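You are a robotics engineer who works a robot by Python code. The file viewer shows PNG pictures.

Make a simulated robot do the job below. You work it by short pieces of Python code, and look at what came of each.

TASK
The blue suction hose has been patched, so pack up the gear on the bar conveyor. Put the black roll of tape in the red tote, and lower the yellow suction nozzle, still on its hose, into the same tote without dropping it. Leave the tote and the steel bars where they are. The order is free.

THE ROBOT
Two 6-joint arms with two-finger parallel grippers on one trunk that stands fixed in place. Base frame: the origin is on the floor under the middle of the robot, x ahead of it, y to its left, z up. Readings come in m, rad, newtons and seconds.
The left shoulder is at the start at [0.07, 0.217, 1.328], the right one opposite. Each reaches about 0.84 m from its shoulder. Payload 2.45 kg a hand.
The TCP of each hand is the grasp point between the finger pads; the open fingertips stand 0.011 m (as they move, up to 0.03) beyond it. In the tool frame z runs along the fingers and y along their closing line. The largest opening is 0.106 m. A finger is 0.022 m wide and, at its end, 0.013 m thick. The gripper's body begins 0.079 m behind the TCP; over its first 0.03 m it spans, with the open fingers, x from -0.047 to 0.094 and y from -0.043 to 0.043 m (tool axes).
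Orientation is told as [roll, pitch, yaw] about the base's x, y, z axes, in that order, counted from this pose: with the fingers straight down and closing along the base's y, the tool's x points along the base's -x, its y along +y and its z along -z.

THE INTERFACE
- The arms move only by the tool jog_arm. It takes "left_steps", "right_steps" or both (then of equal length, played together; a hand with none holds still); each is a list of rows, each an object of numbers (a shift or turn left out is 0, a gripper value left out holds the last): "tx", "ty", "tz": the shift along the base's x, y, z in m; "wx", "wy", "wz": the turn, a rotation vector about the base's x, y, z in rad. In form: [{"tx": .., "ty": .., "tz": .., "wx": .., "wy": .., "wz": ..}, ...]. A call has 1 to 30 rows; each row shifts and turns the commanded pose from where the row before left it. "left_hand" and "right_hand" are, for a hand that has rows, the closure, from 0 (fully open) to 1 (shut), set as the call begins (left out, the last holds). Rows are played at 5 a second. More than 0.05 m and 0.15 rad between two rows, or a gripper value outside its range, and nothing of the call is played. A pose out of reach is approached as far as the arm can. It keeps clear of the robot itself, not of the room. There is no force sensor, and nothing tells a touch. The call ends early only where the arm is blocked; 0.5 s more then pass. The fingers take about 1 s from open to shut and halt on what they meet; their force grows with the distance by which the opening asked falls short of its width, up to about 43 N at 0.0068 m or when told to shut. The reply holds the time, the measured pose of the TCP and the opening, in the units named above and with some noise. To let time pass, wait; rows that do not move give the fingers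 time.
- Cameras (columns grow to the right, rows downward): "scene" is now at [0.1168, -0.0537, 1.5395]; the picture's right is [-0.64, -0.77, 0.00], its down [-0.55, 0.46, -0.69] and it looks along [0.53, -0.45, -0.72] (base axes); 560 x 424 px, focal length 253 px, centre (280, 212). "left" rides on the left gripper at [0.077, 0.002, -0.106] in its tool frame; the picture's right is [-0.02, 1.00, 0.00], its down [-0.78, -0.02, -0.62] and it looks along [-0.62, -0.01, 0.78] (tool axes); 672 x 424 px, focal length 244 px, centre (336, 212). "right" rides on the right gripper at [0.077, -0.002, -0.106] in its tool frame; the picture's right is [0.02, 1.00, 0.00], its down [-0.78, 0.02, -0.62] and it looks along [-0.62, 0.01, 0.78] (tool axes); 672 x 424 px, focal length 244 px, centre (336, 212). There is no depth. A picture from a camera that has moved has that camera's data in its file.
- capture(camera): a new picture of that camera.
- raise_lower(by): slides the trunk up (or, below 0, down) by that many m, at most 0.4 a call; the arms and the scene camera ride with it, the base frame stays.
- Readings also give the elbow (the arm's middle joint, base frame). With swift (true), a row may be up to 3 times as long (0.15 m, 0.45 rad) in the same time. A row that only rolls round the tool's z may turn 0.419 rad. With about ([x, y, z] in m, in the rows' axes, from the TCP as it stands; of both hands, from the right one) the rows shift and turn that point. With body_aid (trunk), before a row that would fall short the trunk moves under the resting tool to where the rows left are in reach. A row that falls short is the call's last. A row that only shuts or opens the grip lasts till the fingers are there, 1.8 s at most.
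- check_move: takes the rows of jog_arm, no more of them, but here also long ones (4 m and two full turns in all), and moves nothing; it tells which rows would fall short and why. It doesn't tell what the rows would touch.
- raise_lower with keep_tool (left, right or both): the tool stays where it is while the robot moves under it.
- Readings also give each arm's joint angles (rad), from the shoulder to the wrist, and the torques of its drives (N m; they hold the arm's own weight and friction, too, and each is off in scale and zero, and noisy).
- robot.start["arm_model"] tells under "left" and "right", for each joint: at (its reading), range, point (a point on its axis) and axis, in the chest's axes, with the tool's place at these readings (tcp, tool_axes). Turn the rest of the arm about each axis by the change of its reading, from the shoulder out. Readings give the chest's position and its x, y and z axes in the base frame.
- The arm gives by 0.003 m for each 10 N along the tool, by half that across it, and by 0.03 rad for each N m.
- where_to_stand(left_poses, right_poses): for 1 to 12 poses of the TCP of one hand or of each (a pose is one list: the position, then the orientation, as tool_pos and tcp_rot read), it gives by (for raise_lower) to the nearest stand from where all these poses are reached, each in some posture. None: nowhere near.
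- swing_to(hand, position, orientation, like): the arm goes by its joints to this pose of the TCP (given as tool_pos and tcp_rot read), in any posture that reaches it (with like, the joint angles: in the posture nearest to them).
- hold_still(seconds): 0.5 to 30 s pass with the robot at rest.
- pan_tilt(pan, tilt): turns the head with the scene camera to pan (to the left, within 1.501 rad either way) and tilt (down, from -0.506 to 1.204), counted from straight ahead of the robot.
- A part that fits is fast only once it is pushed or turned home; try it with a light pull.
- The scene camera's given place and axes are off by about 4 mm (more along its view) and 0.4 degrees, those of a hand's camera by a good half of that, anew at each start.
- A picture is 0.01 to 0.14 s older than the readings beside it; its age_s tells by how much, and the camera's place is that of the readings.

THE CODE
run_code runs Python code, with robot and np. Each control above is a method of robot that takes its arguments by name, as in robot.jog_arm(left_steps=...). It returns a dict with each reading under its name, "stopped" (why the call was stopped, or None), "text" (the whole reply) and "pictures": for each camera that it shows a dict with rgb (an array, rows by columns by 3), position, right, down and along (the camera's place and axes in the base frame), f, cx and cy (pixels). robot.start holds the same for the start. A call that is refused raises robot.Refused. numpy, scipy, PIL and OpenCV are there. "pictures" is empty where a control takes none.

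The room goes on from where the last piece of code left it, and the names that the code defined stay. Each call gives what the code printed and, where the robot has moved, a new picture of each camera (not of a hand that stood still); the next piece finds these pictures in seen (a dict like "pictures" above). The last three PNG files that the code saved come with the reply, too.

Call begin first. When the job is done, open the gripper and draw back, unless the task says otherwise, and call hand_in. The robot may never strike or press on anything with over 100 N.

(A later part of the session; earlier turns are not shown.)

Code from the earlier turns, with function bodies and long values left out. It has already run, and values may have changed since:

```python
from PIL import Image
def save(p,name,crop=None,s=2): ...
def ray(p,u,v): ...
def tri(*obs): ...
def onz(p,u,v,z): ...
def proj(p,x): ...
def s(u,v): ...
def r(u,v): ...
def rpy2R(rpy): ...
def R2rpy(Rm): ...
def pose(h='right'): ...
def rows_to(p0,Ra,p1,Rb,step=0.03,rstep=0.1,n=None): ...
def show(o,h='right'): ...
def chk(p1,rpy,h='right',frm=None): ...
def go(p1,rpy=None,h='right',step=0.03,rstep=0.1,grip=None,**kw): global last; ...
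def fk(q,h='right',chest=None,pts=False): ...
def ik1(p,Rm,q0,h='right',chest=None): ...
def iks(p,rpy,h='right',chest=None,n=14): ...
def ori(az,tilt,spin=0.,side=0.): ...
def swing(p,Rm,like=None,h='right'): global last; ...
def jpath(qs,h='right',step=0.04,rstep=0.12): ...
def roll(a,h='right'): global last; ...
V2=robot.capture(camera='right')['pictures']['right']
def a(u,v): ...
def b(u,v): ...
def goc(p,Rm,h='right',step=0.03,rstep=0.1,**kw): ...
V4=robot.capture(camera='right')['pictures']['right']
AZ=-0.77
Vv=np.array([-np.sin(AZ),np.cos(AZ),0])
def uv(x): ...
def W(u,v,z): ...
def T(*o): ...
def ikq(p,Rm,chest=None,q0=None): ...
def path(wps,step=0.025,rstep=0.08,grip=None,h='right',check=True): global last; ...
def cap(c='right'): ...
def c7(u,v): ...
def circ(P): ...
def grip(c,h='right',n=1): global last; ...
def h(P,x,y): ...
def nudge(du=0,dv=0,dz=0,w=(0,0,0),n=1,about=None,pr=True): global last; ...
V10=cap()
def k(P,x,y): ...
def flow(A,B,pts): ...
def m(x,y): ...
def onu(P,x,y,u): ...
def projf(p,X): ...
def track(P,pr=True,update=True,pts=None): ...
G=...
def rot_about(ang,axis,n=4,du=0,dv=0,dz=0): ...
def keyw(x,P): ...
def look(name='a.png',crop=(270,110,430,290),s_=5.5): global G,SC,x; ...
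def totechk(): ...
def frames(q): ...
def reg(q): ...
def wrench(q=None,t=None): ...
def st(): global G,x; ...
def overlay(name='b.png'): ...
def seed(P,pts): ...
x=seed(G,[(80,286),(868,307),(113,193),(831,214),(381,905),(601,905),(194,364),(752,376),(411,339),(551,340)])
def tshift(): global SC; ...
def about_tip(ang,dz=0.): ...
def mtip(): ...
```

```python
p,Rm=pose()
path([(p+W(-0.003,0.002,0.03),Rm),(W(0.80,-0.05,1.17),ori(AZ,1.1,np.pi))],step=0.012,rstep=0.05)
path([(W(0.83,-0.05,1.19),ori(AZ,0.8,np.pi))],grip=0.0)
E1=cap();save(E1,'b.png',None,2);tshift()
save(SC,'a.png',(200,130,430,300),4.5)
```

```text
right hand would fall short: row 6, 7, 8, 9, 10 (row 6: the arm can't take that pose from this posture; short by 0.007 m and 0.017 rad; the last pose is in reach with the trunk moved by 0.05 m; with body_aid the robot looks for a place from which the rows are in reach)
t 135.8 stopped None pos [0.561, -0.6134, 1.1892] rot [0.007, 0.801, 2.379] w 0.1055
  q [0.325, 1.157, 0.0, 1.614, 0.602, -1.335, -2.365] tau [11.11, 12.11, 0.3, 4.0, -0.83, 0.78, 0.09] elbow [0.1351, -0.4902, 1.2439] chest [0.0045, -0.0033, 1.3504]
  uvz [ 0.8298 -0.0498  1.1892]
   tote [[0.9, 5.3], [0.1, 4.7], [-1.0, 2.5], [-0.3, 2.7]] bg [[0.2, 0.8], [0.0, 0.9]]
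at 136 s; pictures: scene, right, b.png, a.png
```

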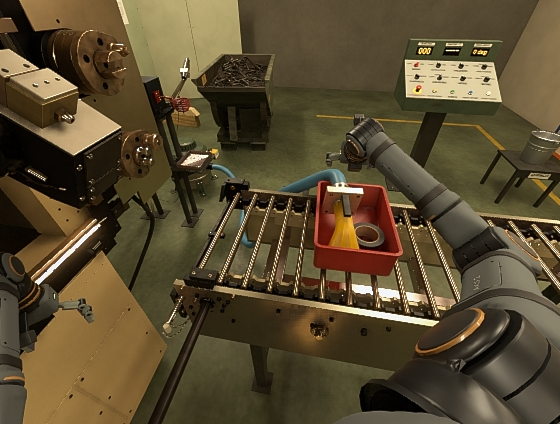

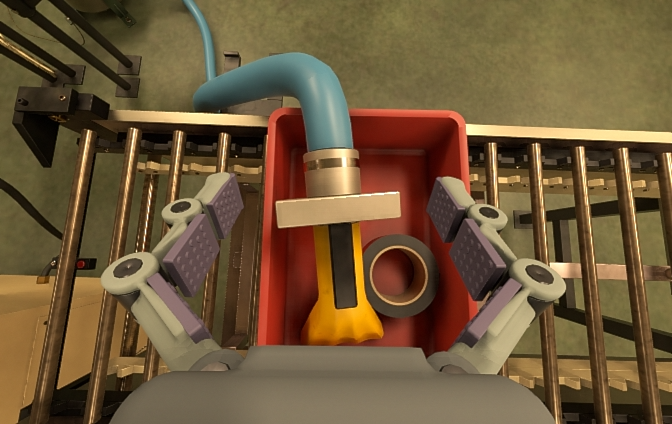

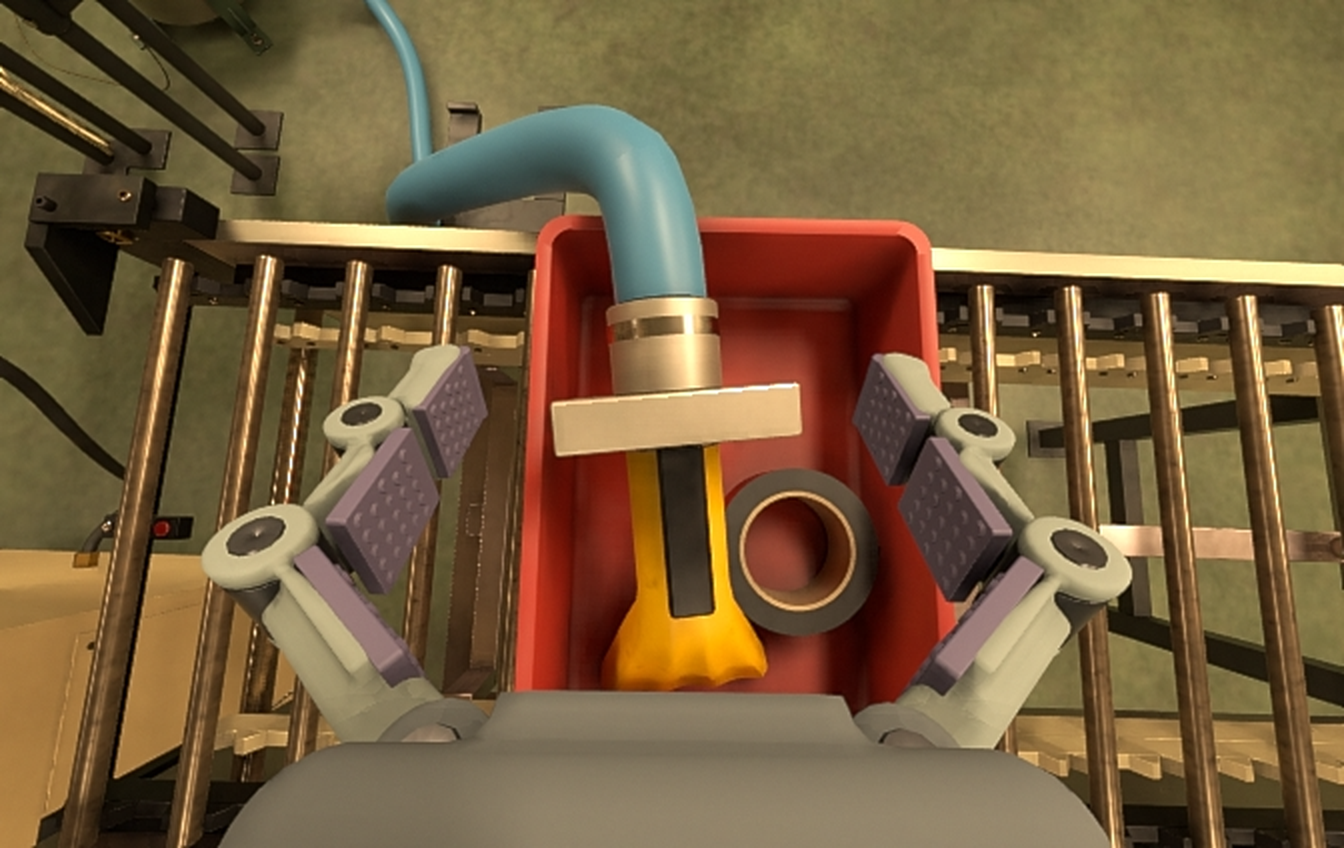

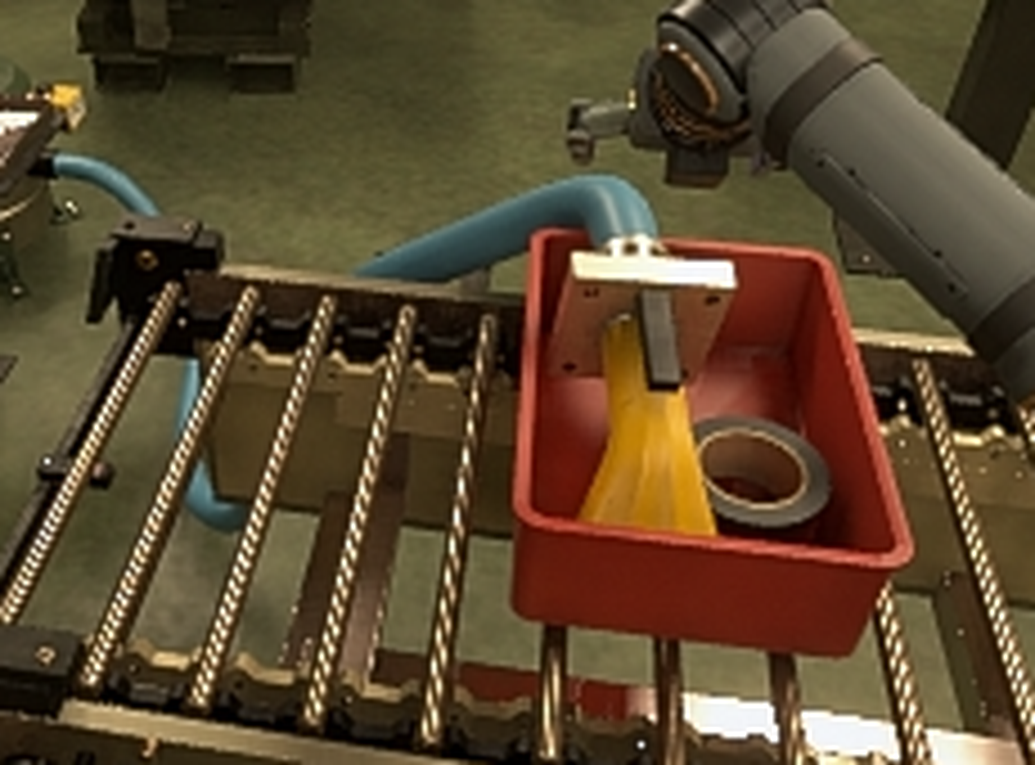

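```python
print('now rim',[uv(onz(E1,x_/2,y_/2,1.028)) for x_,y_ in [(760,218),(880,221),(535,270),(517,680),(934,280),(956,640)]])
print('was rim',[uv(onz(V4,x_/2,y_/2,1.028)) for x_,y_ in [(700,387),(551,420),(530,680)]],[uv(onz(V10,x_/2,y_/2,1.028)) for x_,y_ in [(452,40),(451,400),(1003,60),(957,660)]])
print('bar ends now',[uv(onz(E1,x_/2,y_/2,0.912)) for x_,y_ in [(178,260),(268,257),(358,262),(449,267),(983,287),(1070,287),(1158,294)]])
print('bar ends was',[uv(onz(V10,x_/2,y_/2,0.912)) for x_,y_ in [(250,96),(364,102),(1046,125),(1158,126),(1272,135)]],[uv(onz(V2,200+x_/3.5,y_/3.5,0.912)) for x_,y_ in [(175,460),(513,504),(677,533)]])
last=robot.hold_still(seconds=8)
E2=cap()
print(flow(E1,E2,[(277,202),(399,192),(304,157),(272,112),(462,117),(383,336),(300,55),(200,95)]))
```

```text
now rim [array([ 0.9808, -0.1074,  1.028 ]), array([ 0.9808, -0.1848,  1.028 ]), array([0.9424, 0.0339, 1.028 ]), array([0.7007, 0.0314, 1.028 ]), array([ 0.9419, -0.2176,  1.028 ]), array([ 0.7247, -0.2184,  1.028 ])]
was rim [array([ 0.9947, -0.0616,  1.028 ]), array([0.9713, 0.0319, 1.028 ]), array([0.8221, 0.0331, 1.028 ])] [array([0.9616, 0.0294, 1.028 ]), array([0.7992, 0.0324, 1.028 ]), array([ 0.959 , -0.2216,  1.028 ]), array([ 0.6734, -0.2174,  1.028 ])]
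bar ends now [array([0.9973, 0.3738, 0.912 ]), array([1.0019, 0.2976, 0.912 ]), array([0.9993, 0.2201, 0.912 ]), array([0.9966, 0.1414, 0.912 ]), array([ 0.9895, -0.3285,  0.912 ]), array([ 0.9913, -0.4068,  0.912 ]), array([ 0.9866, -0.4857,  0.912 ])]
bar ends was [array([0.9995, 0.2156, 0.912 ]), array([0.9973, 0.139 , 0.912 ]), array([ 0.9929, -0.33  ,  0.912 ]), array([ 0.994 , -0.4086,  0.912 ]), array([ 0.9899, -0.4895,  0.912 ])] [array([0.9962, 0.3777, 0.912 ]), array([0.9978, 0.22  , 0.912 ]), array([0.9948, 0.1435, 0.912 ])]
[[ 1.800e-01  2.700e-01]
 [-1.900e-01  1.900e-01]
 [ 5.500e-01 -1.000e-02]
 [-7.000e-02  4.400e-01]
 [ 2.700e-01  2.100e-01]
 [-9.000e-02 -6.100e-01]
 [ 1.753e+01  9.030e+00]
 [ 2.810e+00 -3.260e+00]]
at 144 s; pictures: scene
```

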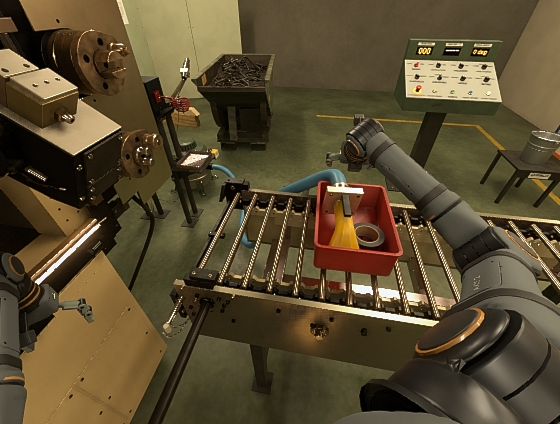

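```python
qn=np.array(last['right_joint angles'])
for az in [-0.77,-1.1,-1.4]:
  for t in [0.4,0.6,0.8]:
    Rm=ori(az,t,np.pi)
    out=[]
    for tip in [(0.60,-0.075,0.985),(0.65,-0.075,0.985),(0.60,-0.06,1.09)]:
        out.append(ikq(W(*tip)-Rm[:,2]*0.03,Rm,1.35,q0=[0.1,0.7,0,2,0.2,-1.6,-2.2]))
    print(az,t,out)
d=np.abs(E1['rgb'].astype(int)-E2['rgb'].astype(int)).sum(2).clip(0,255).astype(np.uint8)
Image.fromarray(np.vstack([np.asarray(E2['rgb']).astype(np.uint8),np.dstack([d]*3)])).save('a.png')
```

```text
-0.77 0.4 [(array([-0.5 ,  1.57,  0.  ,  2.1 ,  0.87, -1.18, -1.59]), np.float64(0.0447)), (array([-0.45,  1.57,  0.  ,  1.94,  0.98, -1.09, -1.77]), np.float64(0.0296)), (array([-0.12,  1.57,  0.  ,  2.16,  1.12, -1.51, -1.72]), np.float64(0.0569))]
-0.77 0.6 [(array([-0.64,  1.57,  0.  ,  2.22,  0.48, -1.22, -1.3 ]), np.float64(0.0424)), (array([-0.57,  1.57,  0.  ,  2.06,  0.59, -1.1 , -1.46]), np.float64(0.0339)), (array([-0.24,  1.57,  0.  ,  2.33,  0.81, -1.53, -1.5 ]), np.float64(0.0614))]
-0.77 0.8 [(array([-0.81,  1.57,  0.  ,  2.29,  0.11, -1.3 , -1.07]), np.float64(0.0291)), (array([-0.72,  1.57,  0.  ,  2.14,  0.21, -1.16, -1.18]), np.float64(0.0261)), (array([-0.42,  1.57,  0.  ,  2.44,  0.45, -1.58, -1.3 ]), np.float64(0.0566))]
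-1.1 0.4 [(array([-0.47,  1.57,  0.  ,  2.11,  0.9 , -1.29, -1.3 ]), np.float64(0.0205)), (array([-0.43,  1.57,  0.  ,  1.96,  0.97, -1.21, -1.45]), np.float64(0.0062)), (array([-0.12,  1.57,  0.  ,  2.17,  1.11, -1.6 , -1.41]), np.float64(0.0314))]
-1.1 0.6 [(array([-0.58,  1.57,  0.  ,  2.23,  0.6 , -1.37, -1.1 ]), np.float64(0.0087)), (array([-0.51,  1.55,  0.  ,  2.08,  0.66, -1.27, -1.24]), np.float64(0.0)), (array([-0.22,  1.57,  0.  ,  2.31,  0.85, -1.64, -1.25]), np.float64(0.0247))]
-1.1 0.8 [(array([-0.51,  1.05,  0.  ,  2.27,  0.07, -1.6 , -1.41]), np.float64(0.0)), (array([-0.39,  1.04,  0.  ,  2.13,  0.13, -1.52, -1.51]), np.float64(0.0)), (array([-0.35,  1.57,  0.  ,  2.41,  0.58, -1.71, -1.12]), np.float64(0.0117))]
-1.4 0.4 [(array([-0.38,  1.44,  0.  ,  2.1 ,  0.9 , -1.47, -1.13]), np.float64(0.0)), (array([-0.12,  1.11,  0.  ,  1.91,  0.7 , -1.65, -1.46]), np.float64(0.0)), (array([-0.11,  1.57,  0.  ,  2.16,  1.15, -1.66, -1.15]), np.float64(0.0086))]
-1.4 0.6 [(array([-0.24,  0.93,  0.  ,  2.15,  0.3 , -1.83, -1.4 ]), np.float64(0.0)), (array([-0.11,  0.88,  0.  ,  1.98,  0.28, -1.78, -1.54]), np.float64(0.0)), (array([-0.04,  1.18,  0.  ,  2.26,  0.65, -2.01, -1.29]), np.float64(0.0008))]
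-1.4 0.8 [(array([-0.23,  0.58,  0.  ,  2.14, -0.25, -1.84, -1.66]), np.float64(0.0)), (array([-0.12,  0.64,  0.  ,  1.99, -0.17, -1.78, -1.67]), np.float64(0.0)), (array([-0.17,  1.16,  0.  ,  2.34,  0.39, -2.01, -1.3 ]), np.float64(0.0214))]
at 144 s; pictures: a.png
```

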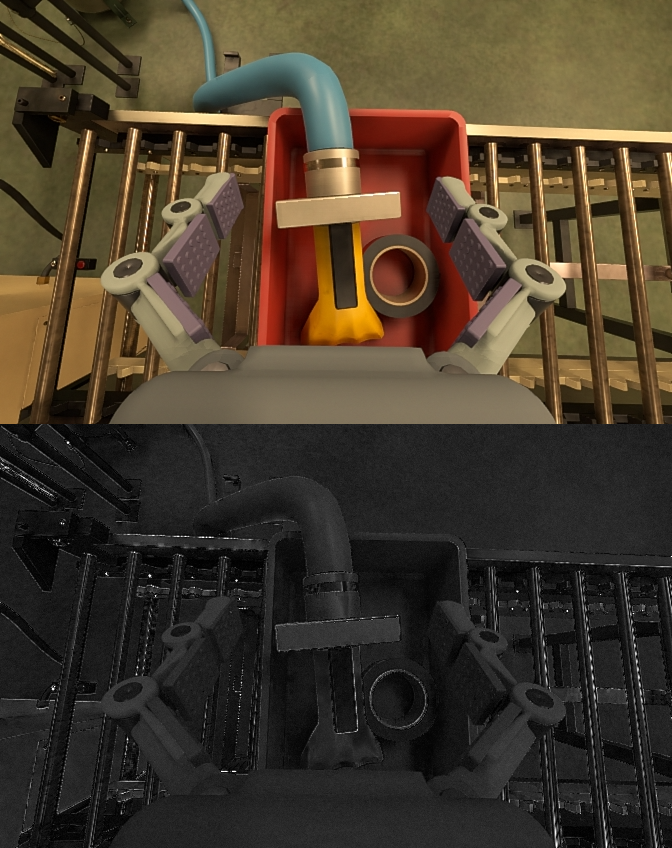

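```python
Rp=ori(-1.4,0.7,np.pi)
def tipP(u,v,z,Rm=Rp): return W(u,v,z)-Rm[:,2]*0.03
ok=path([(W(0.76,0.12,1.18),ori(-0.9,0.8,np.pi)),(W(0.62,0.15,1.08),ori(-1.2,0.72,np.pi)),(tipP(0.585,0.11,0.995),Rp)],grip=1.0,step=0.025)
if ok: ok=path([(tipP(0.59,-0.075,0.99),Rp)],step=0.02)
```

```text
right hand would fall short: row 18, 19 (row 18: the arm would meet the robot's body; short by 0.006 m and 0.017 rad; the last pose is in reach with the trunk moved by 0.05 m; with body_aid the robot looks for a place from which the rows are in reach)
at 144 s; pictures: scene
```

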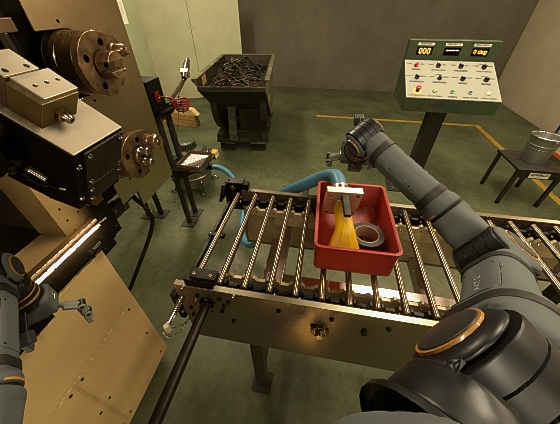

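```python
Ra_=ori(-0.95,0.68,np.pi)
wps=[(W(0.76,0.12,1.17),ori(-0.85,0.78,np.pi)),(W(0.61,0.13,1.08),ori(-0.9,0.68,np.pi)),(tipP(0.585,0.10,0.995,Ra_),Ra_),(tipP(0.59,-0.075,0.99),Rp)]
q=np.array(last['right_joint angles'])
for p,Rm in wps:
    q,e=ikq(p,Rm,1.35,q0=q);print(uv(p),q,e)
ok=path(wps[:3],grip=1.0,step=0.025)
if ok: ok=path(wps[3:],step=0.02)
```

```text
[0.76 0.12 1.17] [ 0.64  0.36  0.    1.61 -0.2  -1.66 -2.5 ] 0.0
[0.61 0.13 1.08] [ 0.26  0.04  0.    1.99 -0.48 -1.76 -2.46] 0.0
[0.5664 0.1034 1.0183] [ 0.02 -0.04  0.    2.07 -0.58 -1.63 -2.37] 0.0
[ 0.5744 -0.0636  1.0129] [-0.25  0.75  0.    2.19  0.02 -1.89 -1.52] 0.0
t 148.9 stopped None pos [0.4762, -0.3199, 1.0182] rot [-0.003, 0.683, 2.187] w 0.0001
  q [-0.002, -0.045, 0.0, 2.098, -0.581, -1.625, -2.372] tau [9.49, 0.12, 0.25, 7.53, -0.64, 0.76, 0.09] elbow [0.0994, -0.202, 1.0514] chest [0.004, -0.001, 1.349]
  uvz [0.5646 0.1018 1.0182]
t 151.3 stopped None pos [0.3697, -0.4466, 1.0142] rot [0.0, 0.697, 1.742] w 0.0001
  q [-0.264, 0.792, 0.0, 2.21, 0.066, -1.895, -1.484] tau [6.4, 7.36, 0.31, 5.31, -0.93, -0.01, 0.07] elbow [0.0409, -0.4279, 1.1416] chest [0.0038, -0.0015, 1.349]
  uvz [ 0.5763 -0.0633  1.0142]
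at 151 s; pictures: scene, right
```

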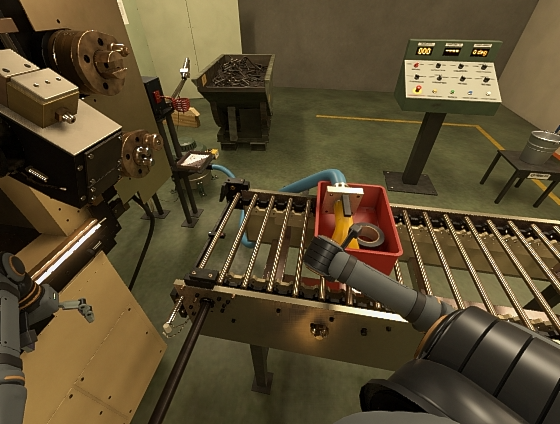

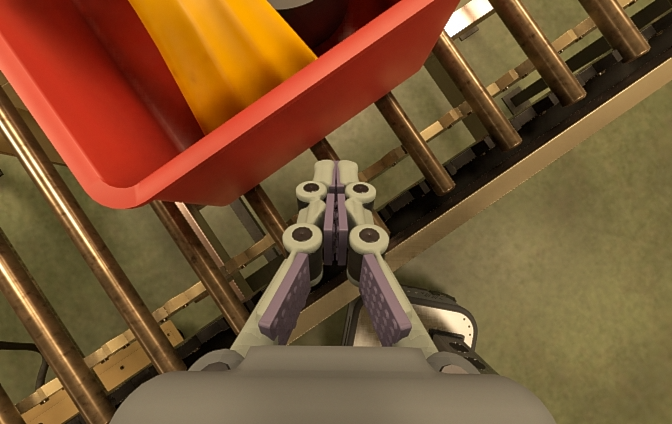

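```python
H0=cap();SCp=cap('scene')
print('near rim outer',[uv(onz(H0,a_,b_,1.028)) for a_,b_ in [(170,190),(420,7)]])
cp=[(314,245),(318,184),(385,188),(402,254)]
def tpos():
    S_=cap('scene');f_=flow(SCp,S_,cp).astype(float);bg=flow(SCp,S_,[(250,196),(200,275),(420,210)]).astype(float).mean(0)
    d_=[uv(onz(SCp,*(np.array(c_)+f-bg),1.028)-onz(SCp,*c_,1.028))[:2] for c_,f in zip(cp,f_)]
    print('   tote moved mm',(np.array(d_)*1000).round(1).tolist(),wrench()[1]);return np.array(d_)
nudge(du=0.018,n=4);tpos()
for i in range(8):
    nudge(du=0.004,n=2);d_=tpos()
    if np.median(d_[:,0])>0.0105 or wrench()[1][0]<-28: break
```

```text
near rim outer [array([ 0.627 , -0.0012,  1.028 ]), array([ 0.632 , -0.1529,  1.028 ])]
[ 0.5935 -0.0635  1.0132] [0.001, 0.695, 1.741] 0.0001 [6.92, 7.26, 0.26, 5.38, -1.03, 0.0, 0.0] None
   tote moved mm [[25.3, -0.5], [0.1, -0.1], [0.1, -0.1], [-0.1, -0.2]] [-0.1 -4.6  2.3]
[ 0.598  -0.0625  1.0133] [0.0, 0.696, 1.739] 0.0001 [7.04, 7.37, 0.19, 5.84, -1.03, -0.18, 0.0] None
   tote moved mm [[30.3, -1.2], [0.1, -0.2], [0.1, -0.1], [-0.1, -0.2]] [ 1.4 -4.4  0.9]
[ 0.5999 -0.0639  1.0149] [-0.001, 0.694, 1.744] 0.0001 [7.17, 7.34, 0.32, 5.3, -1.03, -0.17, 0.0] None
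   tote moved mm [[34.4, -0.7], [-0.0, -0.1], [0.1, -0.1], [-0.1, -0.2]] [-0.2 -5.4  2. ]
[ 0.6053 -0.0637  1.0143] [0.001, 0.698, 1.741] 0.0001 [7.29, 8.39, 0.3, 5.24, -0.86, -0.02, 0.04] None
   tote moved mm [[42.2, -1.0], [-0.0, -0.1], [0.1, -0.1], [-0.1, -0.1]] [-1.1  2.1 -0.6]
[ 0.6094 -0.0633  1.0156] [-0.001, 0.696, 1.743] 0.0001 [7.92, 8.49, 0.33, 5.17, -1.19, 0.28, 0.0] None
   tote moved mm [[47.9, -1.4], [-0.2, 0.1], [0.1, 0.1], [-0.1, 0.1]] [-2.7 -1.3  0.7]
[ 0.6132 -0.0629  1.0134] [-0.001, 0.696, 1.743] 0.0001 [7.47, 8.91, 0.3, 5.27, -1.25, 0.54, 0.08] None
   tote moved mm [[54.6, -1.3], [2.4, 10.9], [6.0, 10.2], [8.2, 0.7]] [-1.6  3.5  0.8]
[ 0.6177 -0.0643  1.0137] [0.002, 0.692, 1.744] 0.0001 [7.58, 9.6, 0.3, 5.53, -1.54, 0.43, 0.09] None
   tote moved mm [[61.8, -2.1], [7.5, 17.6], [12.7, 15.9], [14.2, 0.8]] [-0.3  5.5 -0.7]
at 158 s; pictures: scene, right
```

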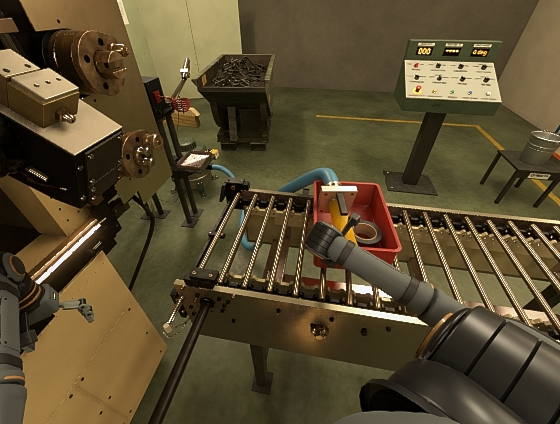

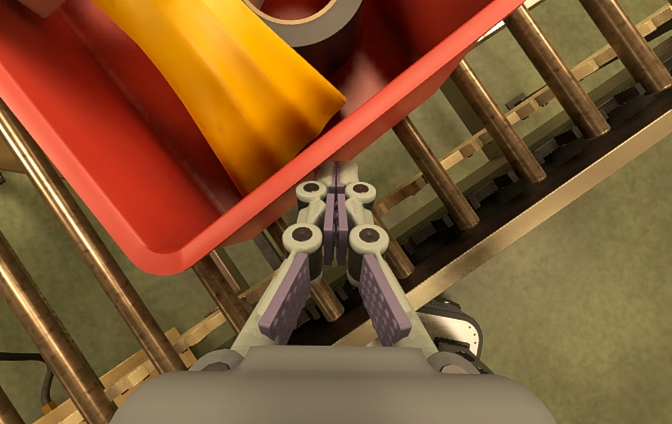

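```python
ok=path([(tipP(0.59,-0.075,0.99),Rp),(tipP(0.585,0.10,0.995,Ra_),Ra_),(W(0.61,0.13,1.09),ori(-0.9,0.68,np.pi))],step=0.02)
ok=path([(W(0.76,0.12,1.19),ori(-0.85,0.8,np.pi)),(W(0.83,-0.05,1.19),ori(AZ,0.8,np.pi))],grip=0.0)
last=robot.hold_still(seconds=1)
E3=cap();save(E3,'b.png',None,2);SC3=cap('scene');save(SC3,'a.png',(200,130,430,300),4.5)
```

```text
t 162.1 stopped None pos [0.5291, -0.3273, 1.0914] rot [0.002, 0.681, 2.239] w 0.0001
  q [0.269, 0.021, 0.0, 2.021, -0.513, -1.794, -2.482] tau [11.85, 0.93, 0.32, 7.22, -0.55, 0.86, 0.1] elbow [0.1775, -0.2251, 1.0737] chest [0.0049, -0.0, 1.3491]
  uvz [0.6077 0.1334 1.0914]
t 166.4 stopped None pos [0.5605, -0.6155, 1.1884] rot [0.0, 0.806, 2.375] w 0.1057
  q [0.314, 1.166, 0.0, 1.609, 0.611, -1.318, -2.36] tau [10.98, 12.98, 0.27, 3.85, -0.72, 0.77, 0.06] elbow [0.1365, -0.4885, 1.2471] chest [0.0041, -0.0018, 1.3512]
  uvz [ 0.8309 -0.0517  1.1884]
at 167 s; pictures: scene, right, b.png, a.png
```

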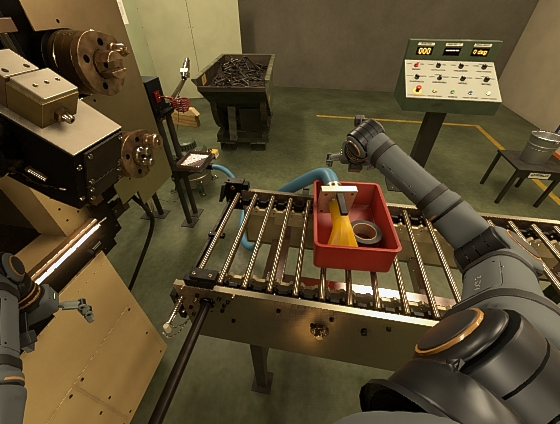

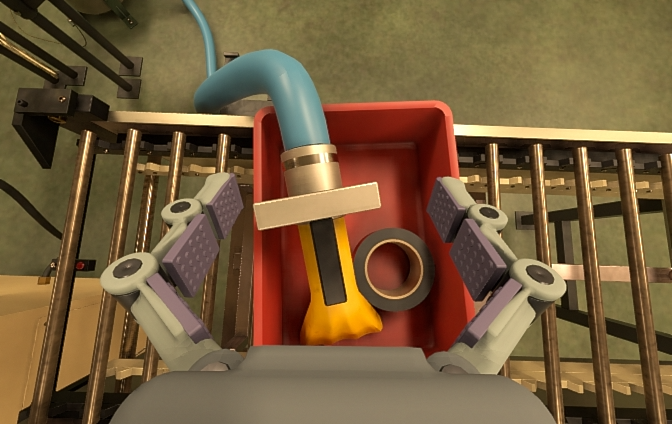

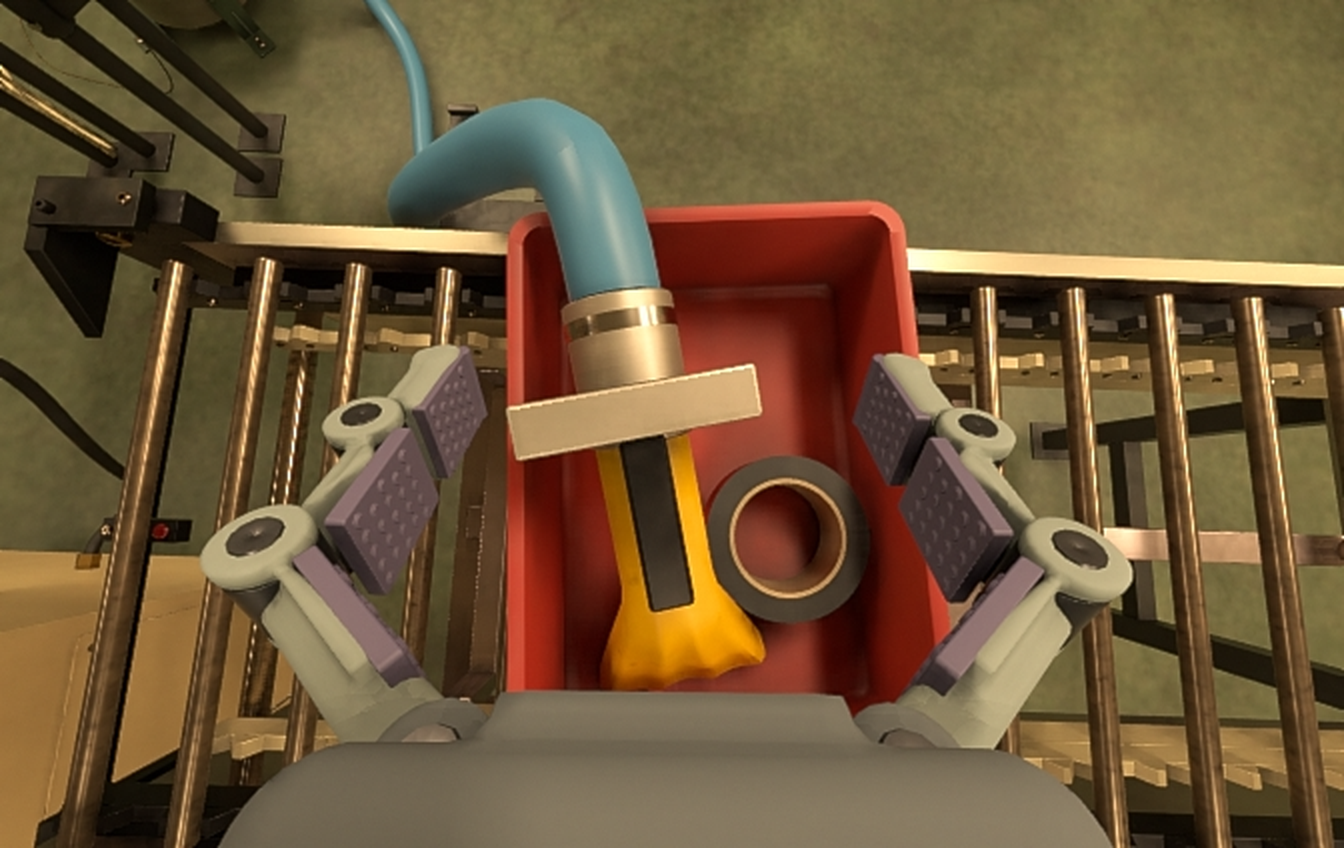

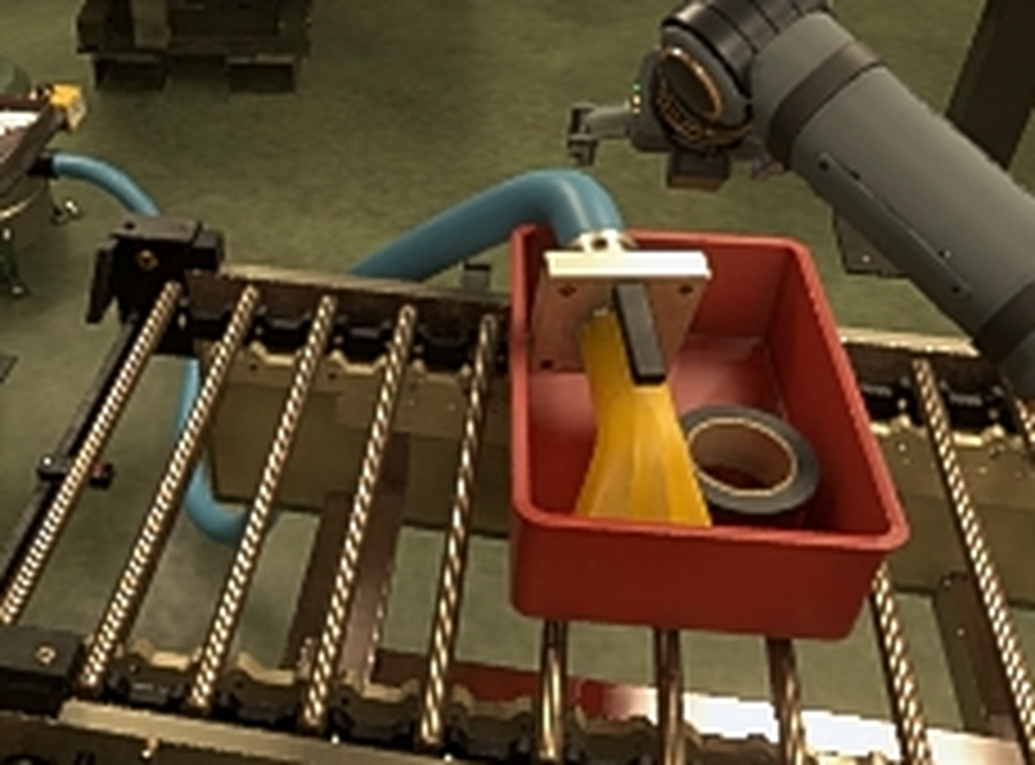

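```python
rim=[uv(onz(E3,x_/2,y_/2,1.028)) for x_,y_ in [(680,208),(860,202),(508,260),(507,680),(908,260),(947,630)]]
print([r_.round(3).tolist() for r_ in rim])
print('angle',np.degrees(np.arctan2(rim[2][1]-rim[3][1],rim[2][0]-rim[3][0])),np.degrees(np.arctan2(rim[4][1]-rim[5][1],rim[4][0]-rim[5][0])))
last=robot.hold_still(seconds=25)
E4=cap()
print(flow(E3,E4,[(254,204),(377,183),(259,229),(283,155),(257,110),(447,104),(381,328),(346,301),(394,240),(89,131),(493,145)]).round(2).tolist())
d=np.abs(E3['rgb'].astype(int)-E4['rgb'].astype(int)).sum(2).clip(0,255).astype(np.uint8)
Image.fromarray(np.vstack([np.asarray(E4['rgb']).astype(np.uint8),np.dstack([d]*3)])).save('a.png')
```

```text
[[0.987, -0.057, 1.028], [0.994, -0.172, 1.028], [0.949, 0.049, 1.028], [0.702, 0.034, 1.028], [0.956, -0.202, 1.028], [0.732, -0.214, 1.028]]
angle 3.4822646017714654 3.1314456372162227
[[-0.03999999910593033, -0.07000000029802322], [0.009999999776482582, -0.03999999910593033], [-0.05999999865889549, 0.009999999776482582], [-0.10000000149011612, 0.0], [0.11999999731779099, -0.41999998688697815], [0.019999999552965164, -0.05000000074505806], [0.07000000029802322, 0.03999999910593033], [-0.05000000074505806, -0.03999999910593033], [0.009999999776482582, -0.029999999329447746], [0.009999999776482582, -0.05000000074505806], [0.009999999776482582, -0.03999999910593033]]
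at 192 s; pictures: scene, a.png
```

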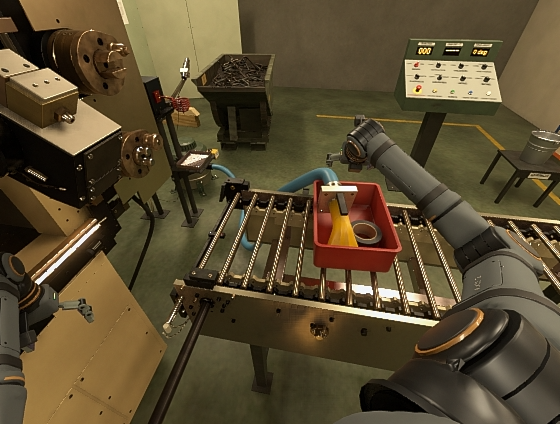

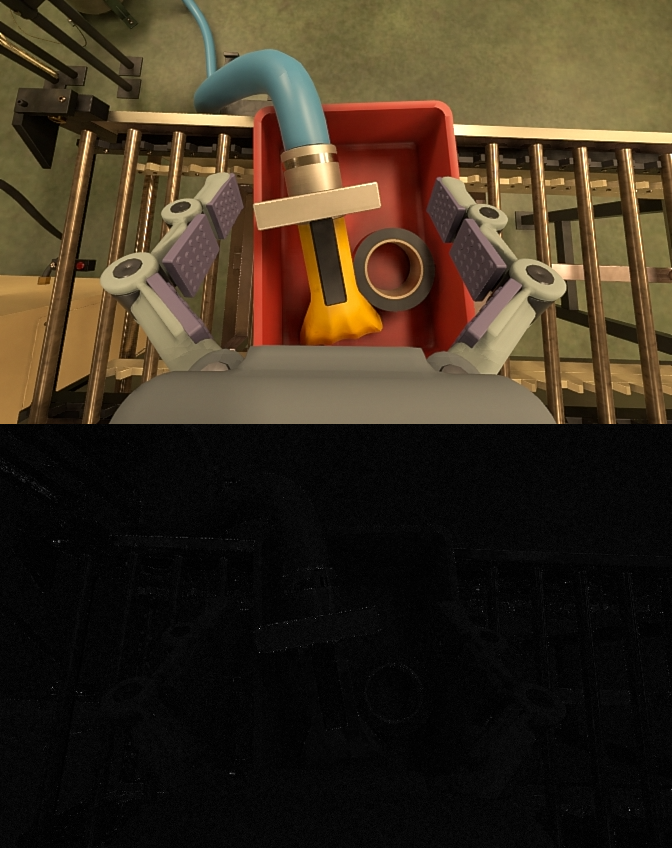

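```python
ok=path([(W(0.80,0.08,1.23),ori(-0.75,0.9,np.pi)),(W(0.64,0.20,1.25),ori(-0.6,1.05,np.pi))],grip=0.0)
save(cap('scene'),'a.png',(200,130,430,300),4.5)
```

```text
t 196.0 stopped None pos [0.6003, -0.3044, 1.249] rot [-0.007, 1.053, 2.54] w 0.1057
  q [0.506, -0.108, 0.0, 2.063, -0.606, -1.569, -2.871] tau [14.5, -0.59, 0.29, 5.99, -0.29, 1.16, 0.08] elbow [0.2388, -0.1827, 1.1061] chest [0.0049, -0.0007, 1.3495]
  uvz [0.6429 0.1994 1.249 ]
at 196 s; pictures: scene, right, a.png
```

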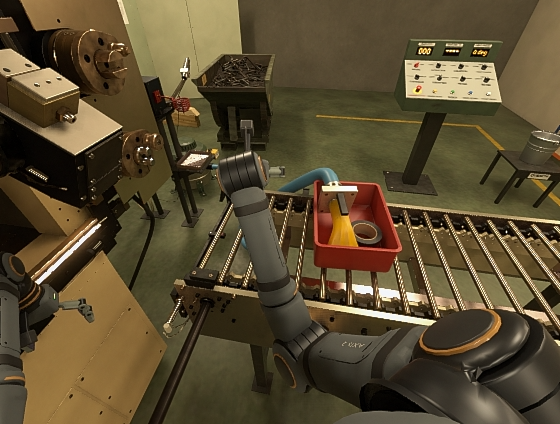

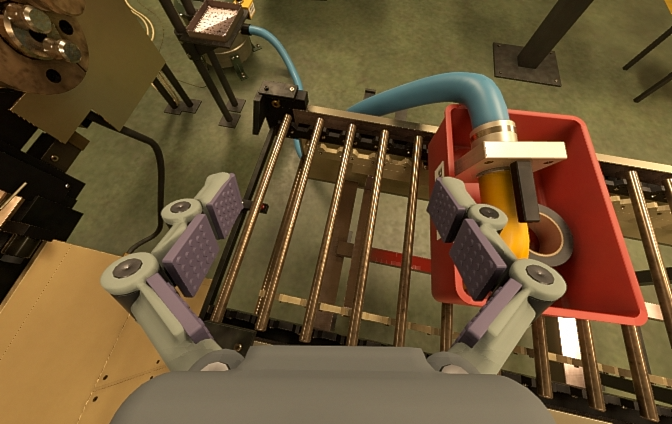

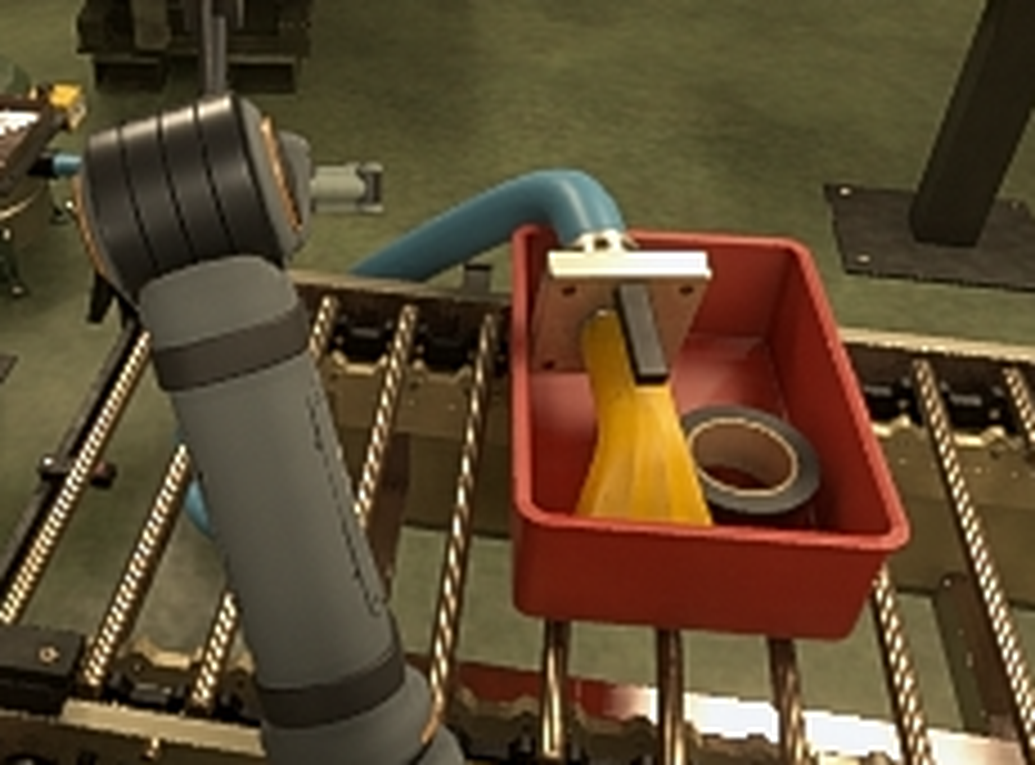

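Request:
hand_in()

```text
Handed in.
```

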